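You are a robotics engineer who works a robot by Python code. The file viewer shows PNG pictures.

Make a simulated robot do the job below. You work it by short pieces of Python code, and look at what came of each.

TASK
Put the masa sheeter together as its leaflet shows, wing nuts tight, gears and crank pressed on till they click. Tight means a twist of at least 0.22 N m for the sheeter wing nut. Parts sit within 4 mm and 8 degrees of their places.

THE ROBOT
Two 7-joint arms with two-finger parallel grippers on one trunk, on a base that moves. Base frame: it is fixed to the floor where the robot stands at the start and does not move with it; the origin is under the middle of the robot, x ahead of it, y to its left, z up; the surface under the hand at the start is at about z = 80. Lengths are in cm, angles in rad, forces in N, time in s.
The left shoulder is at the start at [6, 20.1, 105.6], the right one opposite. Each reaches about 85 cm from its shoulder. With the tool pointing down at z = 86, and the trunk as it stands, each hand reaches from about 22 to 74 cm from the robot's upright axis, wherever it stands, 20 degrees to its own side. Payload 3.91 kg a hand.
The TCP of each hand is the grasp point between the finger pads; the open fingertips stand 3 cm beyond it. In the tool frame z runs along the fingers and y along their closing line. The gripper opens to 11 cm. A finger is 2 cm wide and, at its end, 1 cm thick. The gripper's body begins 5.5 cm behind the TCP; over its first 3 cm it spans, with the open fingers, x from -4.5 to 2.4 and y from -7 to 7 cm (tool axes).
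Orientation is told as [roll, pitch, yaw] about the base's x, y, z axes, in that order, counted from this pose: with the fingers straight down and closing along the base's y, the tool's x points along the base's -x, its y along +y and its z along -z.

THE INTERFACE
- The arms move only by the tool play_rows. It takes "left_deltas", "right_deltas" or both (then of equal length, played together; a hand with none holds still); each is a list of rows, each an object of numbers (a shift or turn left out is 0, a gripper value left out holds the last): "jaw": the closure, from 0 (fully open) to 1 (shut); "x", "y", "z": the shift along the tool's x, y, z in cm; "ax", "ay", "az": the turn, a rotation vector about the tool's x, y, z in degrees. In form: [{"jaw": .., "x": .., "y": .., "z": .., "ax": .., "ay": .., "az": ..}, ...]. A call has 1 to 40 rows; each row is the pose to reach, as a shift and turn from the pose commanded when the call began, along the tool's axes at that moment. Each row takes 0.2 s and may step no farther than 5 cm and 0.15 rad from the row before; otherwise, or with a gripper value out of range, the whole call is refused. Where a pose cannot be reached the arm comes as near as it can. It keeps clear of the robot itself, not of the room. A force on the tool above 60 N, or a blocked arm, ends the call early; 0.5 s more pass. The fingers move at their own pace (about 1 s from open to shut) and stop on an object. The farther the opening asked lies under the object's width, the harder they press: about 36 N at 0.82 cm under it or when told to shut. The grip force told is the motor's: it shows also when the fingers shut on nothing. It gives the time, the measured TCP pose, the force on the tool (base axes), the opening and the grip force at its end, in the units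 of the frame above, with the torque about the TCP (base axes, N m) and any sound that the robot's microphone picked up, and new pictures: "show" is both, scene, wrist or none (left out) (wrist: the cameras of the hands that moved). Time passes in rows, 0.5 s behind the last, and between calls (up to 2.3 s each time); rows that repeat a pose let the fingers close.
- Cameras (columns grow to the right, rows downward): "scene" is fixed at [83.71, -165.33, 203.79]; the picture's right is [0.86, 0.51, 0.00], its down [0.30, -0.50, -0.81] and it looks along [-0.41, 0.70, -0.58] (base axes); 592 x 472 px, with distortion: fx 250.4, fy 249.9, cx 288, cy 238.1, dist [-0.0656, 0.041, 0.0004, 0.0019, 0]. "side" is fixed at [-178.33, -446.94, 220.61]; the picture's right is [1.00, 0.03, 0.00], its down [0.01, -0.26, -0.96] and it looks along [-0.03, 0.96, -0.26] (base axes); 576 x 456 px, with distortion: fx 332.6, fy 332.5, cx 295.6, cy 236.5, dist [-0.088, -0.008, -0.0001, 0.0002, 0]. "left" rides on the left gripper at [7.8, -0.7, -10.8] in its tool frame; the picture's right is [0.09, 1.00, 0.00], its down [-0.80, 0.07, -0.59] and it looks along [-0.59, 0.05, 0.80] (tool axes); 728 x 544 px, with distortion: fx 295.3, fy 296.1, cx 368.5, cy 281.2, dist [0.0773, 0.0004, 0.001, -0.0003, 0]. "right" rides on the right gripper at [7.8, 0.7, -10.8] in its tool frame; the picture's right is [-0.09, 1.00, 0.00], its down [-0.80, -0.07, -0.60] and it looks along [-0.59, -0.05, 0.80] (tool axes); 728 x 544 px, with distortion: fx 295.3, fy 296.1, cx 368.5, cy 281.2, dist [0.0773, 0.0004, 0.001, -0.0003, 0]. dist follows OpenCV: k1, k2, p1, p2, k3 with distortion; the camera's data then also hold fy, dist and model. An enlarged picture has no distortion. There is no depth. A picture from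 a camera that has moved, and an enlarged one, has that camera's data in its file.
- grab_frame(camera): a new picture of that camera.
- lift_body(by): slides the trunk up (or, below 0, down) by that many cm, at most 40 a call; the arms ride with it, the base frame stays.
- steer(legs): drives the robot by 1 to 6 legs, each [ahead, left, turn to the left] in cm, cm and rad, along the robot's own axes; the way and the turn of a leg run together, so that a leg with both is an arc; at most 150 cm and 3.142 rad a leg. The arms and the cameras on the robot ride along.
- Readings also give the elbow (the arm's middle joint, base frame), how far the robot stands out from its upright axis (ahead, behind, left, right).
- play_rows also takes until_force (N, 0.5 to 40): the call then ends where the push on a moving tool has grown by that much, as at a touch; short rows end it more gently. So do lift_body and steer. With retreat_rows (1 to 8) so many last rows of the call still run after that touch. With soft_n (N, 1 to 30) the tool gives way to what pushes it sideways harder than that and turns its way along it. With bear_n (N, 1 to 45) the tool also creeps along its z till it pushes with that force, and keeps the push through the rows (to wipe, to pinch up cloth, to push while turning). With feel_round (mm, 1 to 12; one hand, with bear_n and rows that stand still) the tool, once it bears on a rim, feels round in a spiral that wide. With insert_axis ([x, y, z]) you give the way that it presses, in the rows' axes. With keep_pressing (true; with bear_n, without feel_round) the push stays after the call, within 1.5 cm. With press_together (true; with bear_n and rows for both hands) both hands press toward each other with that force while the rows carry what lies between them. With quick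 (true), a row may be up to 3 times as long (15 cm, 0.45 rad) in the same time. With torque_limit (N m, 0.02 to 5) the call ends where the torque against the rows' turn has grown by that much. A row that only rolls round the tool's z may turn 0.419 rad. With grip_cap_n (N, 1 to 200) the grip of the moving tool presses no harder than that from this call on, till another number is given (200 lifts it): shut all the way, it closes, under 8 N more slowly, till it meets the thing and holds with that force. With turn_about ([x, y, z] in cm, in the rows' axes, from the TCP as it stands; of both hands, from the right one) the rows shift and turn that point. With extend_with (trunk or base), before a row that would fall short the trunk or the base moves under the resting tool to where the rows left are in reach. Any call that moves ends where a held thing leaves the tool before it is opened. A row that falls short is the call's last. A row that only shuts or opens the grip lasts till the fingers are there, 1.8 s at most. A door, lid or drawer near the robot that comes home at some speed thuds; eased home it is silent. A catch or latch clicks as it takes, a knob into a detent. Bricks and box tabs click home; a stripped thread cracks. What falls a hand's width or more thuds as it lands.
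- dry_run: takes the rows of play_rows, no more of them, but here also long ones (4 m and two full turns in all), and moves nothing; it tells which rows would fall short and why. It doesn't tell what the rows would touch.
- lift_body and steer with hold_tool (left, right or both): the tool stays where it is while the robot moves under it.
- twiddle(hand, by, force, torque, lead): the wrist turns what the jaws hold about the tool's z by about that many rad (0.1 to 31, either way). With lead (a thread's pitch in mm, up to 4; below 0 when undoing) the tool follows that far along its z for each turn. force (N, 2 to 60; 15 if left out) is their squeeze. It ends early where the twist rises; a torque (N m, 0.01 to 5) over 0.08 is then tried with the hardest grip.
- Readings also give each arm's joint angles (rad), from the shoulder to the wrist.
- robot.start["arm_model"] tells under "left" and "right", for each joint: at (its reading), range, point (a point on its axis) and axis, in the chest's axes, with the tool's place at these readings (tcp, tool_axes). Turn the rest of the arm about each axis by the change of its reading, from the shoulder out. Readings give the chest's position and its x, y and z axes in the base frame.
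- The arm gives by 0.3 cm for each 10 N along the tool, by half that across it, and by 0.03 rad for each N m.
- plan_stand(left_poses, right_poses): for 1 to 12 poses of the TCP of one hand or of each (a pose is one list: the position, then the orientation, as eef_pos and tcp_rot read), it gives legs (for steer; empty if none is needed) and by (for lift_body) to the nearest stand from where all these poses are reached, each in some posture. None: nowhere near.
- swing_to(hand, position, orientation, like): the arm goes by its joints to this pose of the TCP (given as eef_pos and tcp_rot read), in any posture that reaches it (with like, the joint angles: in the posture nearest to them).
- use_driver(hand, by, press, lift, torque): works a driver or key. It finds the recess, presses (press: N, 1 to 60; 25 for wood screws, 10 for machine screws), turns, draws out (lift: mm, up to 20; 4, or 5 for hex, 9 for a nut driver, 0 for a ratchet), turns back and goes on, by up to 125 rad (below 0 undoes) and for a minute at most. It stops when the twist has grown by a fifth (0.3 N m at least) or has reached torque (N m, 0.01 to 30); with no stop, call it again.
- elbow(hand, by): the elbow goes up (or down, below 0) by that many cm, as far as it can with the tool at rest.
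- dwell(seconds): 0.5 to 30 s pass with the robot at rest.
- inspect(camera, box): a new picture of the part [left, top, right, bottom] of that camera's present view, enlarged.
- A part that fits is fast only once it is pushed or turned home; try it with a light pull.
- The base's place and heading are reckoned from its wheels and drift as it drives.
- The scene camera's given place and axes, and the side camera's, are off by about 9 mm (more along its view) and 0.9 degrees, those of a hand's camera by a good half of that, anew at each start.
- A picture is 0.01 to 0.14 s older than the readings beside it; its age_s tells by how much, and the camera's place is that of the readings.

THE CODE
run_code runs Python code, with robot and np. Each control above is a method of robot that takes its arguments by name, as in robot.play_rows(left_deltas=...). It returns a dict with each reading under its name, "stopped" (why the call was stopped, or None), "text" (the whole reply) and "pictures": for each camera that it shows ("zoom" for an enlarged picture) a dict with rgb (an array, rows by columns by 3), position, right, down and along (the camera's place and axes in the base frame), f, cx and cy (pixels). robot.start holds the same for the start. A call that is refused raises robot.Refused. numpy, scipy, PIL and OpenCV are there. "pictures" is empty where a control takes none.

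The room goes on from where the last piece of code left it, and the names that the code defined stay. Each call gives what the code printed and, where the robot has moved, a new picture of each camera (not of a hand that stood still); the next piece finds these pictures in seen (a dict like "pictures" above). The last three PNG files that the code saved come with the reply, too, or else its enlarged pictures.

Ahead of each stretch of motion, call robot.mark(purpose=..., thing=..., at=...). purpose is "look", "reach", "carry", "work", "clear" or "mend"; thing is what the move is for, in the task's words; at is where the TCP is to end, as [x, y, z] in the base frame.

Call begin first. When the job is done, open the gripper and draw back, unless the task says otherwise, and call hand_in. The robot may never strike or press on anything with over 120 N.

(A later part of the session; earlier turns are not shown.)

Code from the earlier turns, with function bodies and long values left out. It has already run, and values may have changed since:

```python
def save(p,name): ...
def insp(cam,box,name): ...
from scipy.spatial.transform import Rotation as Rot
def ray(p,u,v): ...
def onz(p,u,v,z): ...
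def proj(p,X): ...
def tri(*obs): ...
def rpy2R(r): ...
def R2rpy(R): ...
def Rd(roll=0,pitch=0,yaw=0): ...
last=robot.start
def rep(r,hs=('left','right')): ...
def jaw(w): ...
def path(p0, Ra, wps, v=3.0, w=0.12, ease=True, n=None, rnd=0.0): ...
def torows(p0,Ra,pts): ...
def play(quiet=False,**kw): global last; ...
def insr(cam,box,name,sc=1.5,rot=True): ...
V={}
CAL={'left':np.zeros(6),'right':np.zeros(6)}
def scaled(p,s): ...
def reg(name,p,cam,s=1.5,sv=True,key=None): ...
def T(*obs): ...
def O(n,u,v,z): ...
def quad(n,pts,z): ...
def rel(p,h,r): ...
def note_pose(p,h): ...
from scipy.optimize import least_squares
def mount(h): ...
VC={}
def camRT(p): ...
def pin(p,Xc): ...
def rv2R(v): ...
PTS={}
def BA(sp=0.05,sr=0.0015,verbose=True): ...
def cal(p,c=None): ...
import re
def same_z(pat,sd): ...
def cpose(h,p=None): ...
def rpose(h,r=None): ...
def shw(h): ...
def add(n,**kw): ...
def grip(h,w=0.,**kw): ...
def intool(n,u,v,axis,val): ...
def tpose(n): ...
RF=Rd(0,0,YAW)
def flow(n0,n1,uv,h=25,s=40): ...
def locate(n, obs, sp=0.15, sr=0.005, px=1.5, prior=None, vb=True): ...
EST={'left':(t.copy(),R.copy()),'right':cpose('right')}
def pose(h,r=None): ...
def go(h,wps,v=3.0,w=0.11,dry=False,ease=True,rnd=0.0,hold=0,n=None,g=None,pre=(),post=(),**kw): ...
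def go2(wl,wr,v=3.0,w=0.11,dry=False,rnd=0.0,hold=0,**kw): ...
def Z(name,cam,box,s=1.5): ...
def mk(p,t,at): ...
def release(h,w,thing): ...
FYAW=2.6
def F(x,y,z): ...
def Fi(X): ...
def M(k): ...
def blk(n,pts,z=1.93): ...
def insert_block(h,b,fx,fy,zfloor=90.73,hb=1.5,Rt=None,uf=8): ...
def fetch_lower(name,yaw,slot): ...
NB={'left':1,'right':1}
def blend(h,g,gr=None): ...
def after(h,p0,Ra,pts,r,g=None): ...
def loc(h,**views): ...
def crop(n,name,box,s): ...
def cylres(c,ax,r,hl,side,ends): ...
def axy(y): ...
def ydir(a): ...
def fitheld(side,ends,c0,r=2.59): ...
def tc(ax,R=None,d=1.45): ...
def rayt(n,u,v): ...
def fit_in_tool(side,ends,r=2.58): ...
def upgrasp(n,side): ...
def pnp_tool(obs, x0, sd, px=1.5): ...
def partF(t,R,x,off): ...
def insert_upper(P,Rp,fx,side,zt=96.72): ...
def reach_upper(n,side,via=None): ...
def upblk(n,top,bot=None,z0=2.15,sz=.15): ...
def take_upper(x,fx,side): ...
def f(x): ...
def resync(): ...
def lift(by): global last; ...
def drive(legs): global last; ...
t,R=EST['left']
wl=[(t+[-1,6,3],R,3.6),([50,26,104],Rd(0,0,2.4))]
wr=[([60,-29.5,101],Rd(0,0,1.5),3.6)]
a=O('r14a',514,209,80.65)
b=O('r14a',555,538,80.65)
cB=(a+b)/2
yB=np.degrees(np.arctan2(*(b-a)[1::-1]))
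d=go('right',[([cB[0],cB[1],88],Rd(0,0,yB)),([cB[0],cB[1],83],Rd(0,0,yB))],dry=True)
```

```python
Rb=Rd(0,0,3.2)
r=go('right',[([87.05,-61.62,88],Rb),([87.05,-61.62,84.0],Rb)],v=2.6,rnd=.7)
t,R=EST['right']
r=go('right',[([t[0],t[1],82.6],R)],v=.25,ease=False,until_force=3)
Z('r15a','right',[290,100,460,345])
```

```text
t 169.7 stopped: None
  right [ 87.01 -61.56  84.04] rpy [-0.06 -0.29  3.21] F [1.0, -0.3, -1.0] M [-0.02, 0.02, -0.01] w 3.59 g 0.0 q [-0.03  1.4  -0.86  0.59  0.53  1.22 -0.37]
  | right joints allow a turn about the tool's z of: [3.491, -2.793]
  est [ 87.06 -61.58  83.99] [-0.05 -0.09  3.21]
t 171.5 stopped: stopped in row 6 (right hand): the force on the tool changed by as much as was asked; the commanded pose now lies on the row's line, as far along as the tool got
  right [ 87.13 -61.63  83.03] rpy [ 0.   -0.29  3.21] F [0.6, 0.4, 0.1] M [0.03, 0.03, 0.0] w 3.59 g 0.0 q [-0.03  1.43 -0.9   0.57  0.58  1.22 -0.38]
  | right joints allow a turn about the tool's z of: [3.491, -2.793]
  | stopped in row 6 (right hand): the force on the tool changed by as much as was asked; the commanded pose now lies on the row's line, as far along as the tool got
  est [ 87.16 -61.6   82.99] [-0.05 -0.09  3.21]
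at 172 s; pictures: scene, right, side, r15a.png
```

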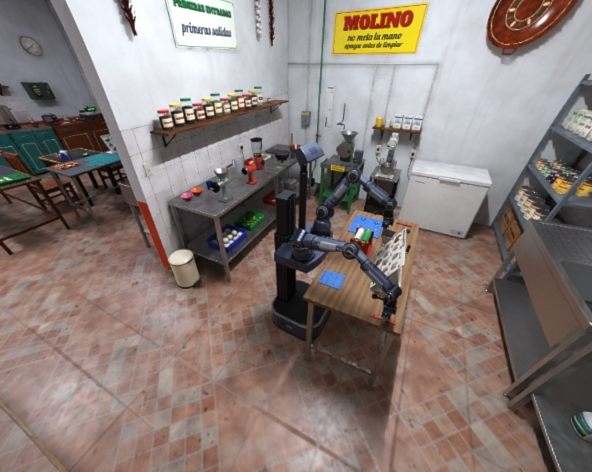

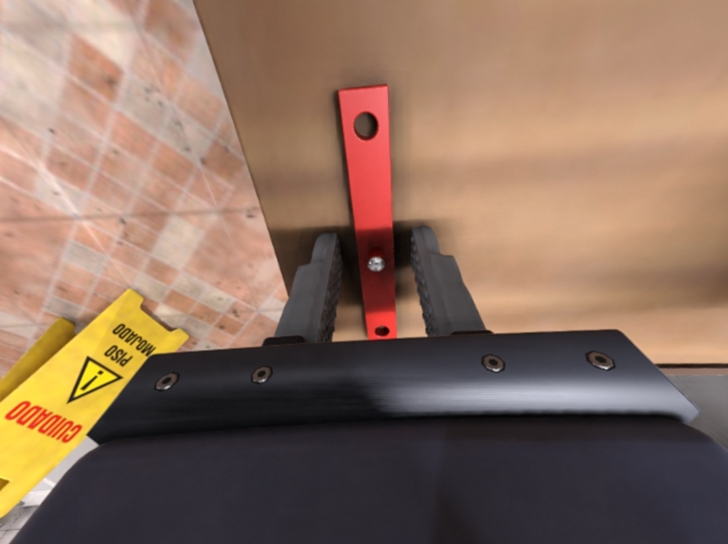

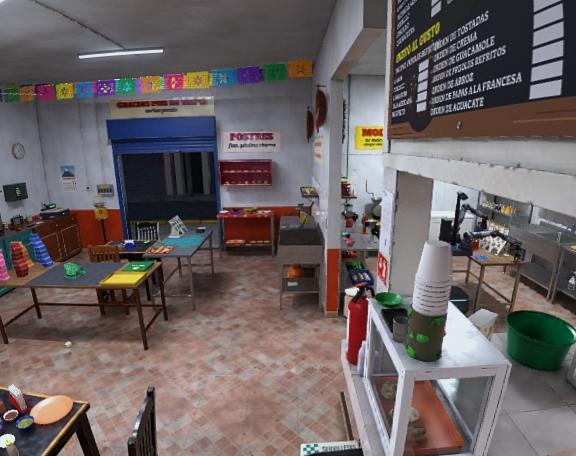

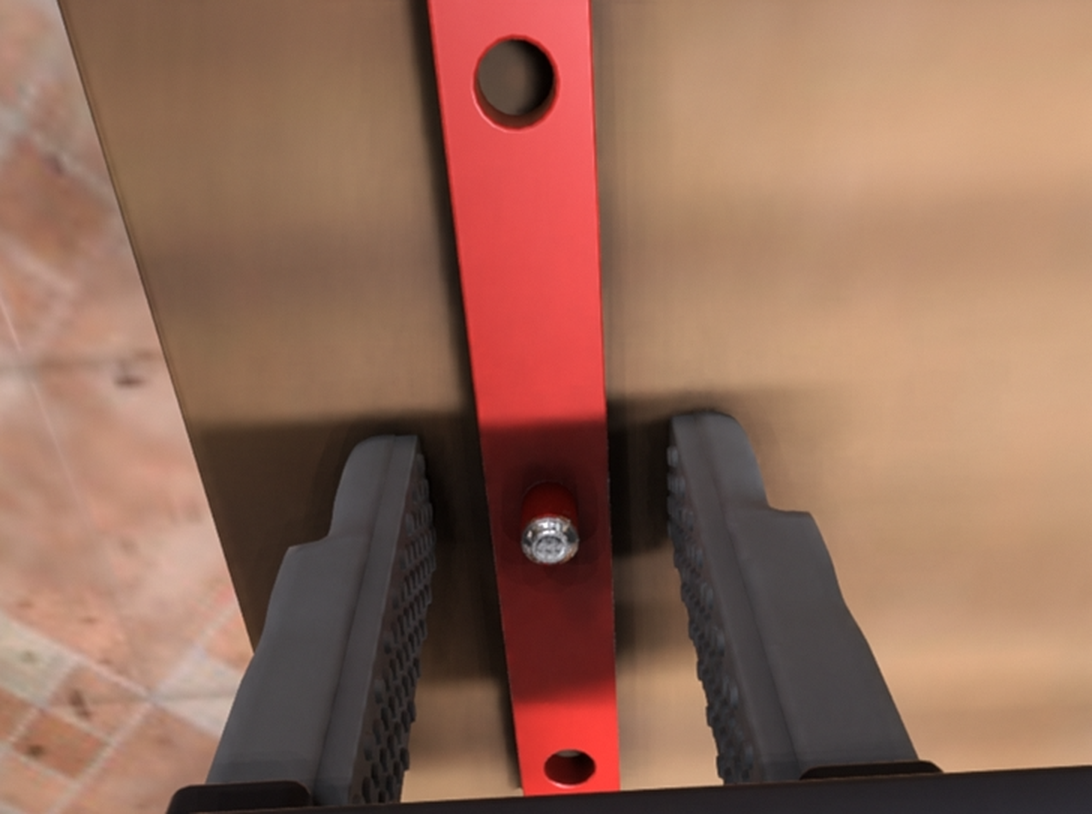

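```python
r=grip('right',0)
Z('r16a','right',[290,100,460,345])
mk('carry','right clamp bar',F(0,-8.5,96.8))
t,R=EST['right']
r=go('right',[(t+[-.3,0,2],R)],v=1.,ease=False,hold=1)
Z('r16b','right',[290,100,460,345])
```

```text
t 172.3 stopped: None
  right [ 87.13 -61.59  83.06] rpy [ 0.   -0.17  3.21] F [0.5, 0.2, 0.6] M [0.02, -0.01, 0.0] w 1.72 g 36.6 q [-0.03  1.43 -0.9   0.57  0.58  1.22 -0.38]
  | right joints allow a turn about the tool's z of: [3.491, -2.793]
t 173.3 stopped: None
  right [ 86.63 -61.57  84.92] rpy [-0.06 -0.17  3.21] F [-0.1, -0.8, -1.9] M [0.0, -0.01, -0.02] w 1.72 g 36.3 q [-0.06  1.38 -0.9   0.63  0.57  1.23 -0.39]
  | right joints allow a turn about the tool's z of: [3.491, -2.793]
  est [ 86.86 -61.6   84.99] [-0.05 -0.09  3.21]
at 173 s; pictures: scene, right, side, r16a.png, r16b.png
```

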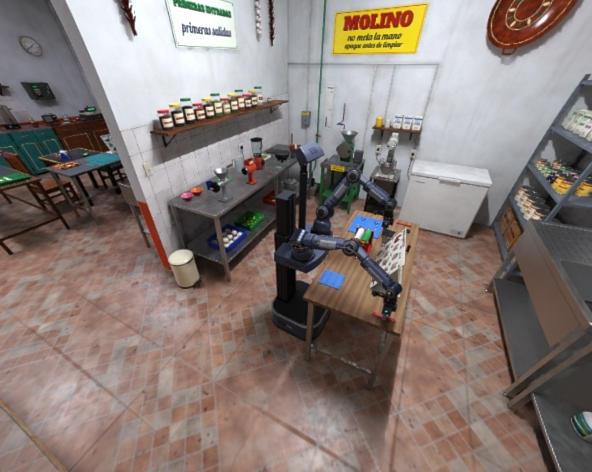

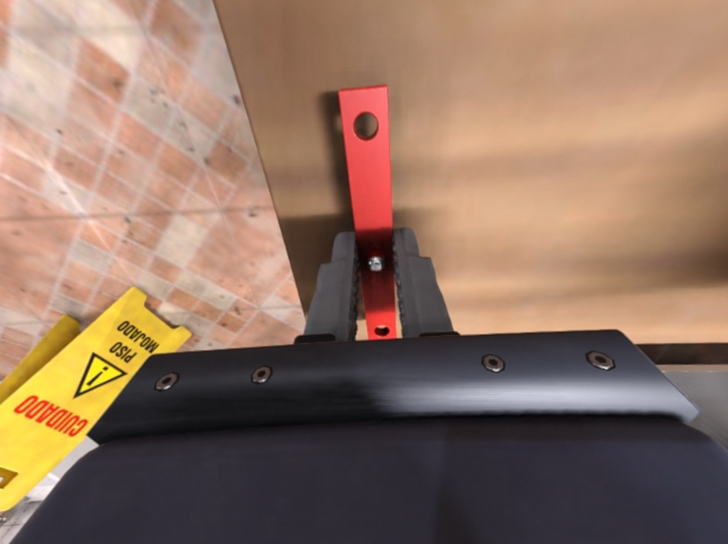

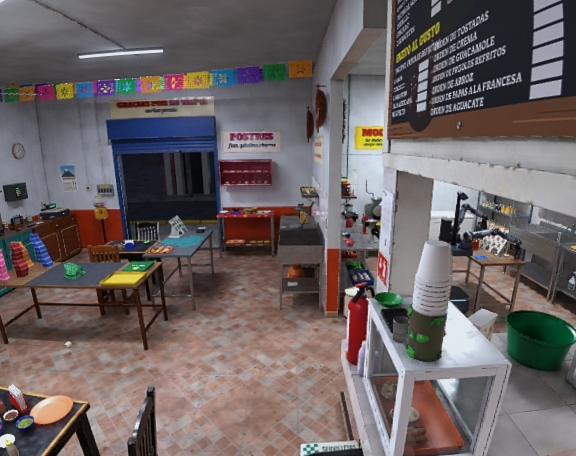

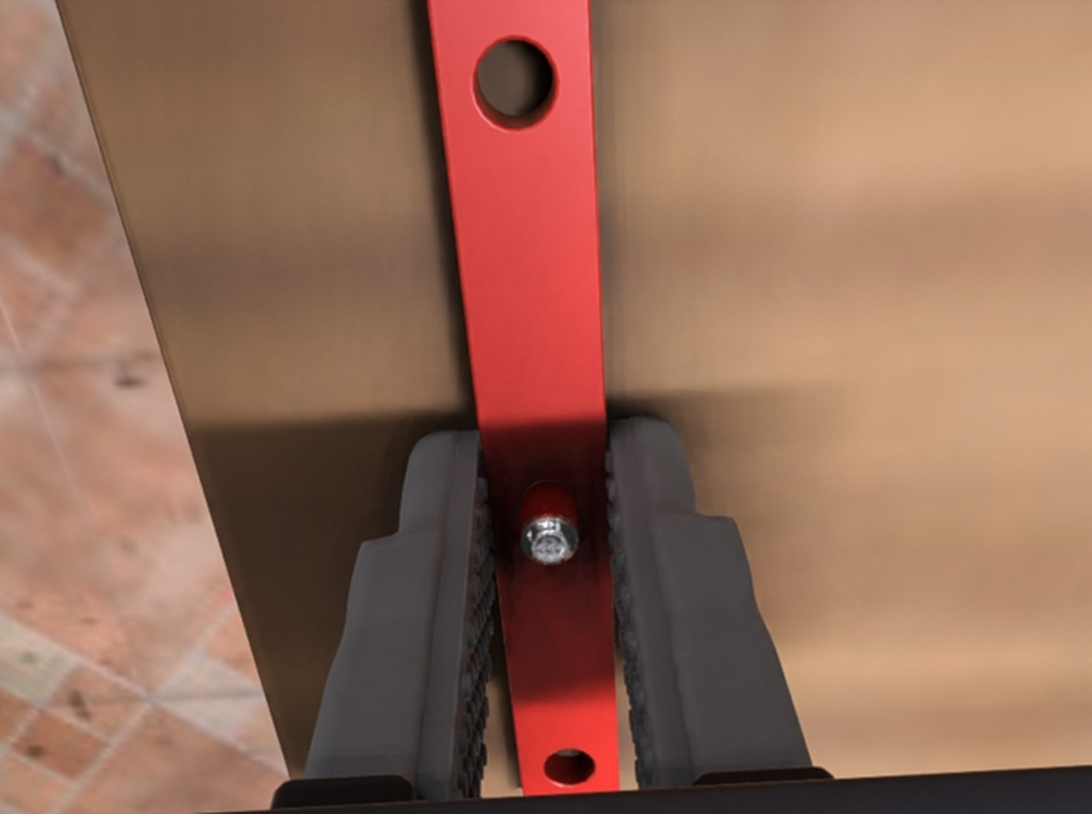

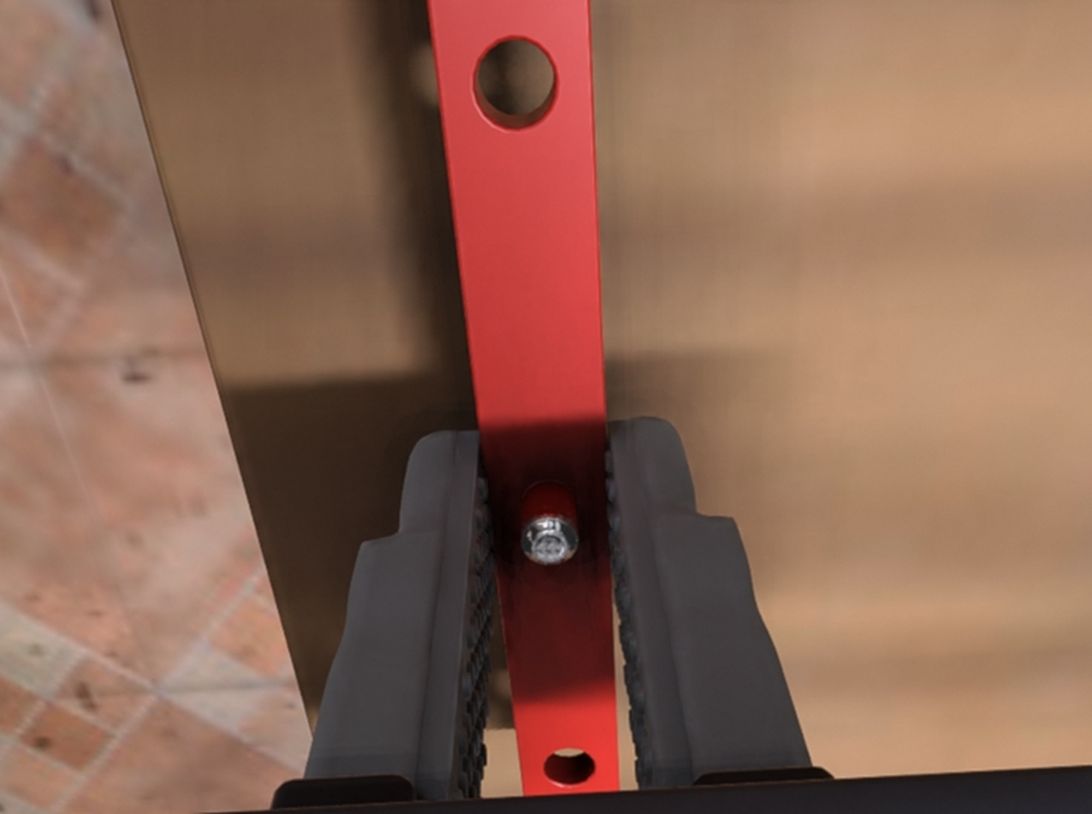

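```python
t,R=EST['right']
r=go('right',[(t+[-3,0,5],R),([61.5,-57.7,101],RF)],v=2.8,rnd=.8)
assert r['stopped'] is None
drive([[-5.7,45.8,0]])
Z('r17a','right',[290,60,460,345])
```

```text
t 176.5 stopped: None
  right [ 61.44 -57.6  101.01] rpy [ 0.   -0.34  2.81] F [-0.6, 0.1, -1.6] M [0.01, -0.04, -0.01] w 1.72 g 36.5 q [-0.86  0.65 -1.26  1.89  0.35  0.93 -0.53]
  | right joints allow a turn about the tool's z of: [4.189, -2.967]
  est [ 61.47 -57.69 100.99] [-0.03 -0.08  2.66]
t 179.6 stopped: None
  left [ 64.08  39.63 104.03] rpy [ 0.06 -0.23  2.35] F [0.5, 0.8, 0.6] M [0.02, 0.0, -0.02] w 3.61 g 0.1 q [-0.15  0.49 -0.22  1.54 -0.28  1.11  0.12]
  right [ 55.71 -12.85 100.94] rpy [ 0.06 -0.29  2.29] F [-0.7, 0.0, -1.1] M [0.02, -0.03, -0.01] w 1.72 g 36.3 q [-0.86  0.65 -1.26  1.89  0.35  0.93 -0.53]
[14.01, 13.63, -0.005] [14.05, 13.75, 109.5] [54.6, 28.7, 34.1, 32.1]
at 180 s; pictures: scene, right, left, side, r17a.png
```

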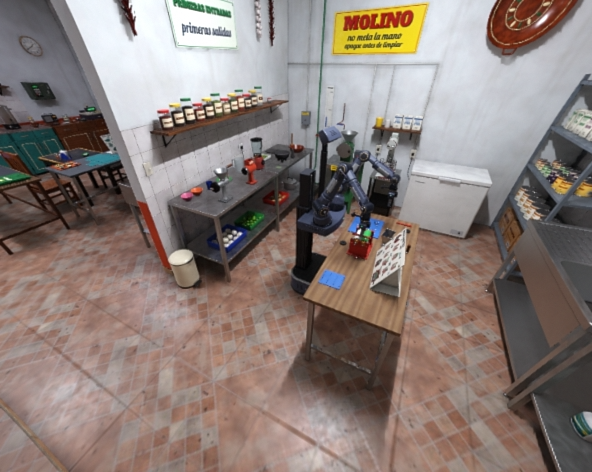

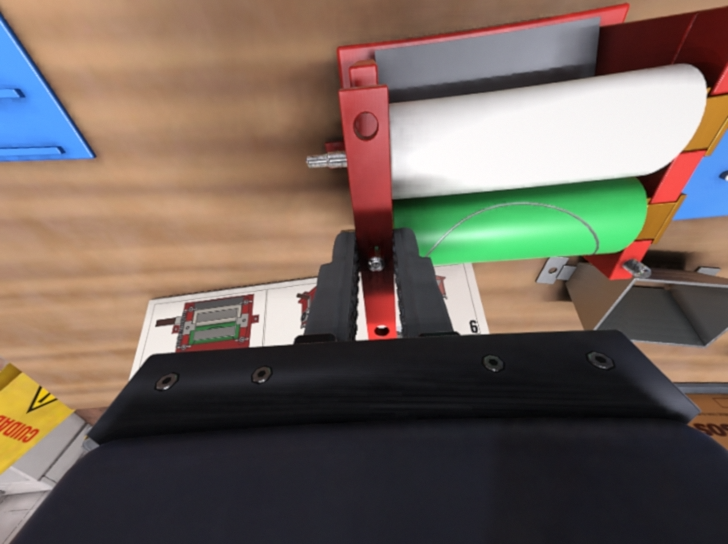

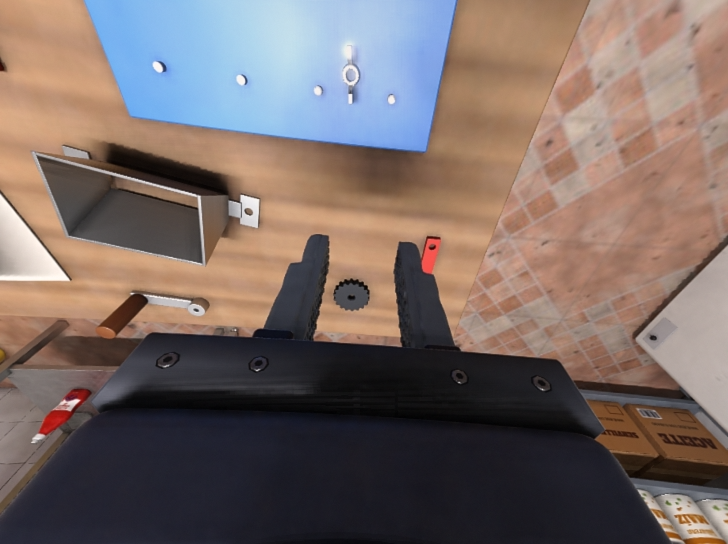

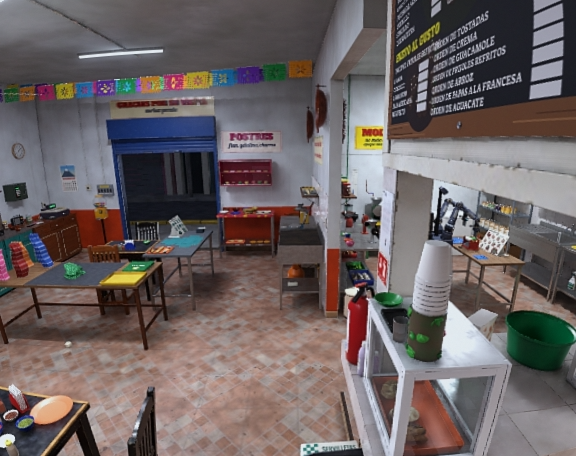

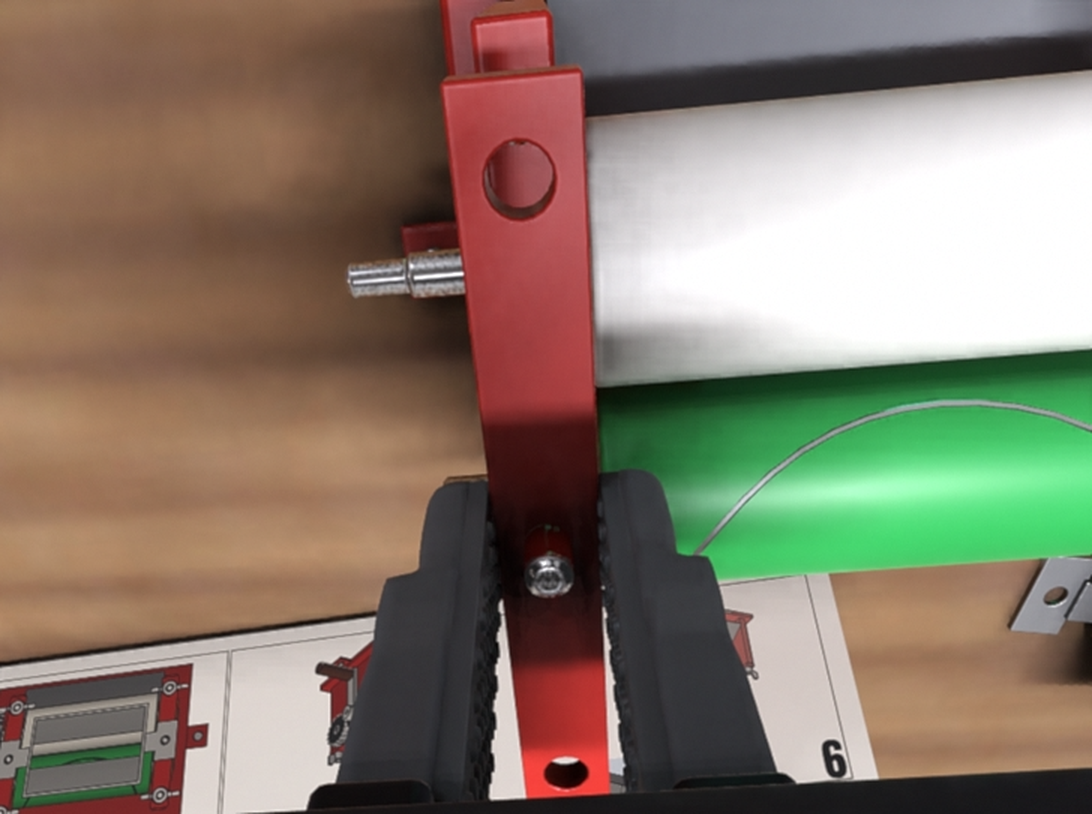

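```python
Z('r17b','right',[570,130,728,300]);Z('r17c','right',[300,20,440,180]);Z('l31a','left',[120,30,440,170])
print(proj(cal('r17b'),[M(k) for k in('Li3','Lo3','Li4','Lo4','Li5','Lo5','Li6','Lo6','sLB')]+[PTS['hopH1']]))
```

```text
[[752.19 157.13]
 [870.22 147.57]
 [645.65 376.46]
 [753.17 368.53]
 [559.53 553.73]
 [658.62 547.01]
 [474.34 729.11]
 [565.13 723.49]
 [628.51 710.95]
 [213.63 679.3 ]]
at 180 s; pictures: r17b.png, r17c.png, l31a.png
```

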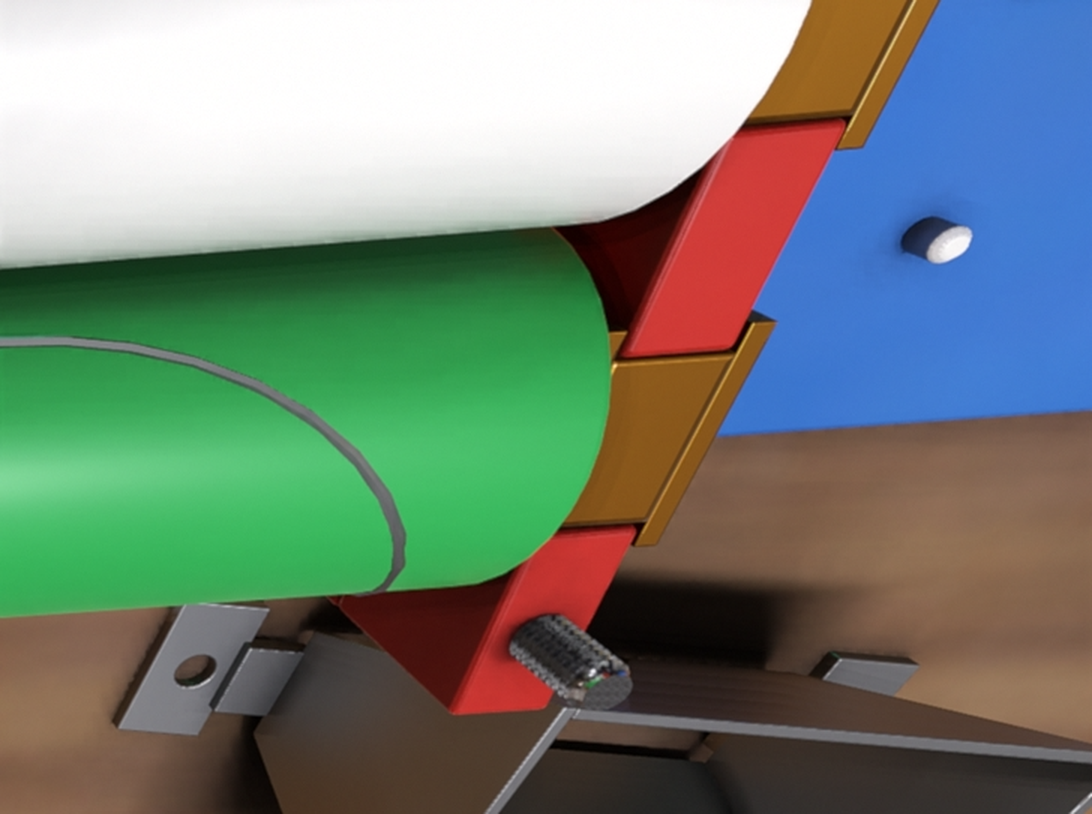

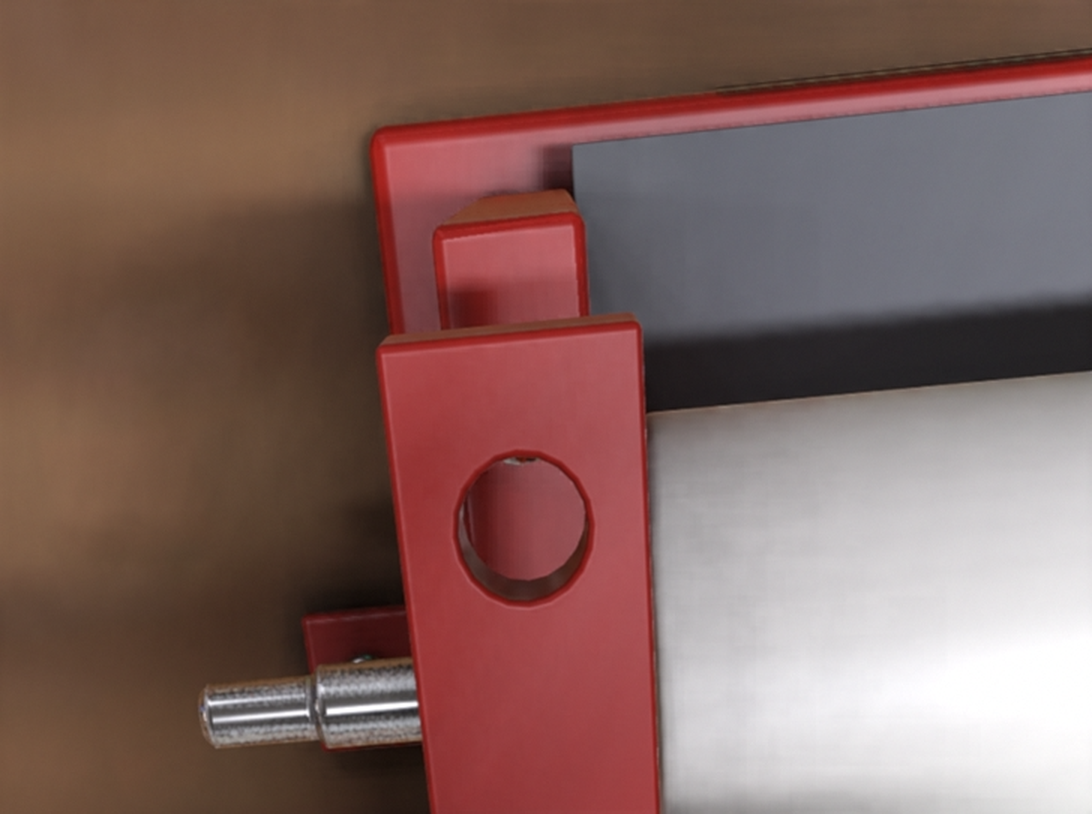

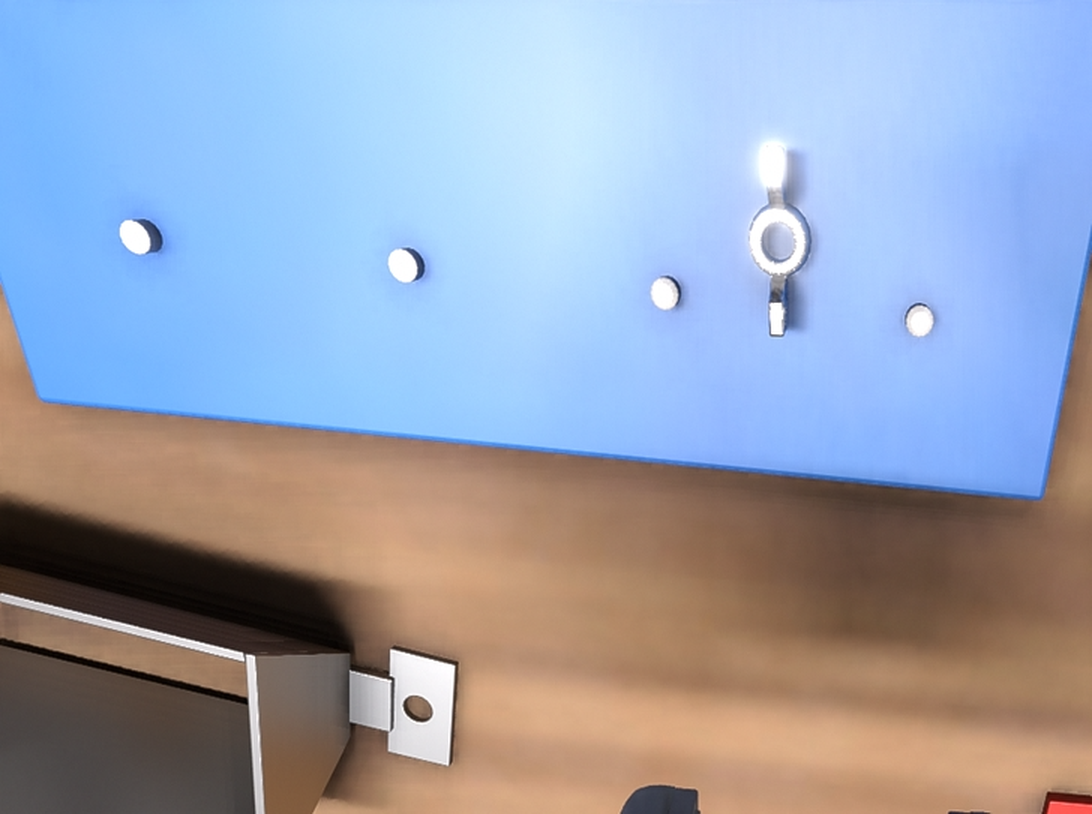

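```python
DR=np.eye(3);DT=np.zeros(3)
def toW(p):
    q=dict(p);q['position']=DR@np.array(p['position'])+DT
    for k in('right','down','along'): q[k]=DR@np.array(p[k])
    return q
def cpose(h,p=None):
    if p is None: p=toW(robot.grab_frame(camera=h)['pictures'][h])
    t,Rc=camRT(p);mt,mR=mount(h);R=Rc@mR.T
    return t-R@mt,R
def rpose(h,r=None):
    r=r or last
    return DR@np.array(r[h+'_eef_pos'],float)+DT,DR@rpy2R(r[h+'_tcp_rot'])
STAND=[]
def Z(name,cam,box,s=1.5):
    r=robot.inspect(camera=cam,box=[int(round(b)) for b in box]);p=r['pictures']['zoom']
    q=reg(name,toW(p) if cam in('left','right') else p,cam,s)
    if cam in('left','right'): q['tcp']=cpose(cam,q);q['w']=last[cam+'_gripper_width'];STAND.append(name)
    return q
def mk(p,t,at): robot.mark(purpose=p,thing=t,at=[float(round(x,1)) for x in DR.T@(np.array(at,float)-DT)])
def PT(k): return M(k) if re.fullmatch(r's[LR][FB]|[LR][io]\d',k) else PTS[k]
def refit_odom(views,names,sy=.01):
    global DR,DT
    obs=[(n,PT(k),*uv) for n,d in views.items() for k,uv in d.items()];keys=sorted({V[n]['key'] for n in views});c0=np.array([*last['robot x, y, heading'][:2],0.])
    def f(x):
        Rz=rv2R([0,0,x[2]]);r=[]
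        for n,X,u,v in obs:
            t,Rc=camRT(V[n]);c=CAL[V[n]['cam']];vk=x[3+6*keys.index(V[n]['key']):][:6]
            t=Rz@(t+Rc@c[:3]-c0)+c0+[x[0],x[1],0]+vk[:3];Rc=rv2R(vk[3:])@Rz@Rc@rv2R(c[3:])
            r+=list((pin(V[n],Rc.T@(X-t))-[u,v])/1.5)
        vk=x[3:].reshape(-1,6)
        return np.array(r+list((vk[:,:3]/.09).ravel())+list((vk[:,3:]/.003).ravel())+[x[2]/sy])
    s=least_squares(f,np.zeros(3+6*len(keys))+1e-5,loss='soft_l1',f_scale=2.,x_scale='jac');x=s.x
    print('drift',x[:2],np.degrees(x[2]),'res',np.round(s.fun[:2*len(obs)]*1.5,1))
    Rz=rv2R([0,0,x[2]]);tz=c0-Rz@c0+[x[0],x[1],0];DR=Rz@DR;DT=Rz@DT+tz
    for n in set(names):
        q=V[n];q['position']=Rz@q['position']+tz
        for k in('right','down','along'): q[k]=Rz@q[k]
        q['tcp']=cpose(q['cam'],q)
    for i,k in enumerate(keys): VC[k]=x[3+6*i:9+6*i];print(k[0],VC[k][:3],np.degrees(VC[k][3:]))
    for h in EST: EST[h]=(Rz@EST[h][0]+tz,Rz@EST[h][1])
refit_odom(dict(r17b=dict(Lo3=(845,120),Li4=(622,356),Lo4=(731,349),Lo5=(636,526),Li6=(453,714),Lo6=(545,709),sLB=(608,691),hopH1=(195,670),peg1=(950,245)),r17c=dict(Ro1=(436,229),Ri1=(580,215),chRF=(574,145)),
  l31a=dict(peg1=(136,236),peg2=(403,265),peg3=(664,293),peg4=(920,320),nut4=(778,240),matFR=(43,401))),['r17a','r17b','r17c','l31a'])
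def barpose(n,h1,h2,extra=()):
    obs=[(n,(5.63,0,0),*h1),(n,(-5.63,0,0),*h2)]+list(extra)
    return pnp_tool(obs,[0,0,2.4,0,0,0],[1,.3,.1,.003,.01,.05])
xr=barpose('r17a',(520,178),(566,773),[('r17c',(6.75,-.88,0),379,349),('r17c',(6.75,.88,0),639,324),('r17c',(5.63,0,0),524,528)])
t,R=tpose('r17a');EST['right']=(t,EST['right'][1]);P,Rp=partF(t,R,xr,[0,0,.6])
print([intool('r17c',*uv,2,2.4) for uv in[(455,530),(594,526)]])
```

```text
drift [0.22 0.27] 0.15761440528152626 res [ 1.3  1.8  0.2 -1.1 -0.8 -2.2  0.5  2.4 -0.2 -0.5 -1.1 -1.2 -1.6  2.5  2.6  0.8 -0.3 -1.8  0.  -0.1  0.3 -0.6 -0.1  0.7  1.3  1.5  1.1  0.3  1.1  0.5 -0.3
 -2.5 -1.1  0.9 -2.6 -2.2]
left [-0.05 -0.   -0.04] [-0.05  0.11 -0.1 ]
right [ 0.05  0.   -0.02] [ 0.15  0.07 -0.06]
part in tool [0.07 0.   2.32] [-0.    0.35 -0.01] res [-0.4 -0.5  0.1  0.3 -1.   1.9  1.7  1.7 -0.6 -3.8]
part [ 0.3  -8.46 98.14] rpy [-0.    0.21  2.55]
[array([ 5.69, -0.49,  2.4 ]), array([5.63, 0.5 , 2.4 ])]
at 180 s; pictures: none, as the robot has not moved
```

```python
def lower_part(h,P,Rp,tgt,yaw,zb,v=.4,uf=4,fast=None):
    t,Rc=EST[h];dy=np.radians(yaw)-R2rpy(Rp)[2];dR=rv2R([0,0,dy]);Rn=dR@Rc
    d=np.array([tgt[0],tgt[1],P[2]])-(t+dR@(P-t));p1=t+d+[0,0,-.3];p2=np.array([p1[0],p1[1],t[2]+zb-P[2]])
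    pts=[(p1,Rn,None)]+path(p1,Rn,[(p2,Rn)],v=v,ease=False)
    r=play(**{h+'_deltas':torows(t,Rc,pts)},until_force=uf,quiet=True)
    z=(cpose(h)[0][2]+rpose(h)[0][2])/2
    EST[h]=(np.array([p1[0],p1[1],z if r['stopped'] else p2[2]]),Rn)
    print('stopped',r['stopped'] and r['stopped'][:30],'tcp z',round(z,2),'part z',round(P[2]+z-t[2],2),'F',r[h+'_force'],'M',r[h+'_moment'])
    return r
r=lower_part('right',P,Rp,F(0,-8.5,0),FYAW,93.8,v=.45)
Z('r18a','right',[290,60,460,345])
```

```text
stopped stopped in row 10 (right hand) tcp z 97.09 part z 94.17 F [0.5, 0.6, -0.1] M [-0.01, -0.03, 0.0]
at 182 s; pictures: scene, right, side, r18a.png
```

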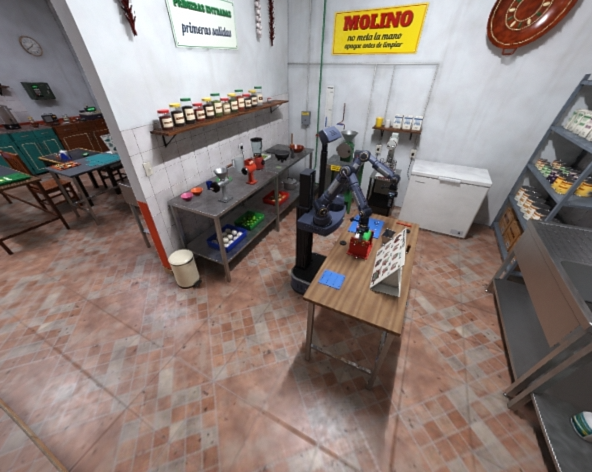

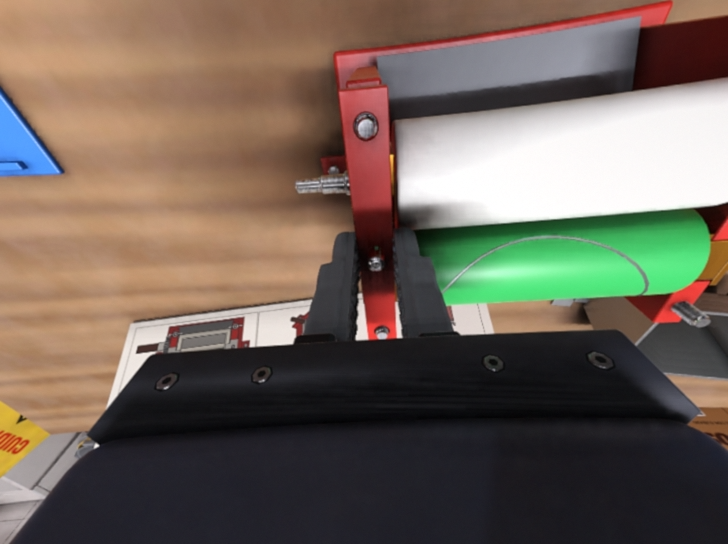

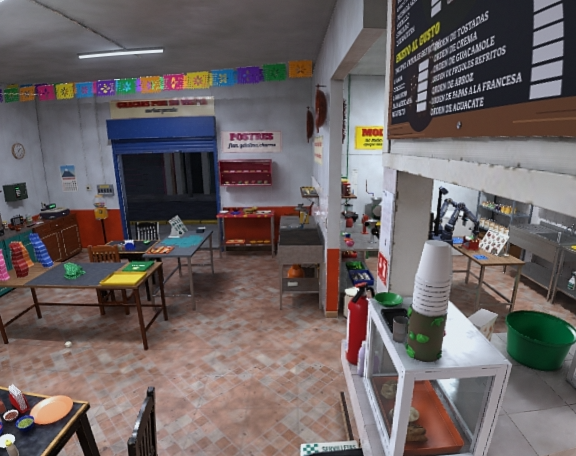

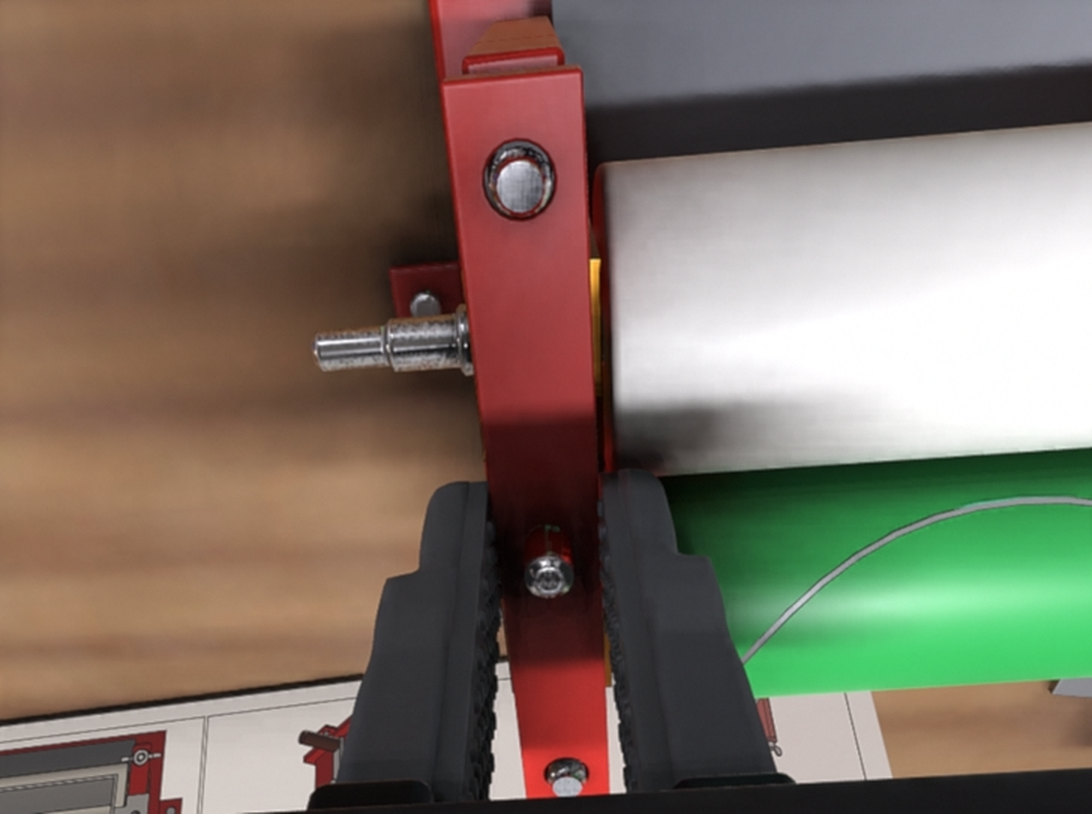

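```python
r=release('right',2.5,'right clamp bar')
Z('r19a','right',[290,60,460,345])
Z('l31b','left',[320,225,460,325]);Z('l31c','left',[85,275,225,345]);Z('l31d','left',[20,130,280,280])
cB=(O('l1b',727,226,80.6)+O('l1b',635,549,80.6))/2;print(cB)
mk('reach','left clamp bar',[cB[0],cB[1],83])
t,R=EST['right']
wr=[(t+[0,0,3.5],R),([50,-36,103],Rd(25,0,20),7.2)];wl=[([cB[0]-1.5,cB[1],91],Rd(0,0,2.5))]
d=go2(wl,wr,v=3.,w=.13,rnd=.8,dry=True)
if 'every row' in d['text']: r=go2(wl,wr,v=3.,w=.13,rnd=.8)
Z('l32a','left',[290,70,460,330]);save(V['r19a'],'r19a.png')
```

```text
[80.02 50.42 80.6 ]
12 every row is in reach
t 186.5 stopped: None
  left [78.37 49.86 91.06] rpy [ 0.06 -0.06  2.35] F [0.0, -0.2, -0.4] M [0.0, 0.0, 0.03] w 3.61 g 0.1 q [ 0.18  1.08 -0.18  0.77 -0.19  1.21 -0.15]
  right [ 49.41 -36.29 103.05] rpy [24.98  0.   19.88] F [-0.3, -0.4, 0.1] M [-0.01, -0.01, -0.03] w 7.26 g 0.1 q [ 0.18  0.61 -0.98  1.33  0.39  1.58 -1.45]
  | left joints allow a turn about the tool's z of: [2.967, -3.491]
  | right joints allow a turn about the tool's z of: [4.887, -1.745]
at 187 s; pictures: scene, right, left, side, l31d.png, l32a.png, r19a.png
```

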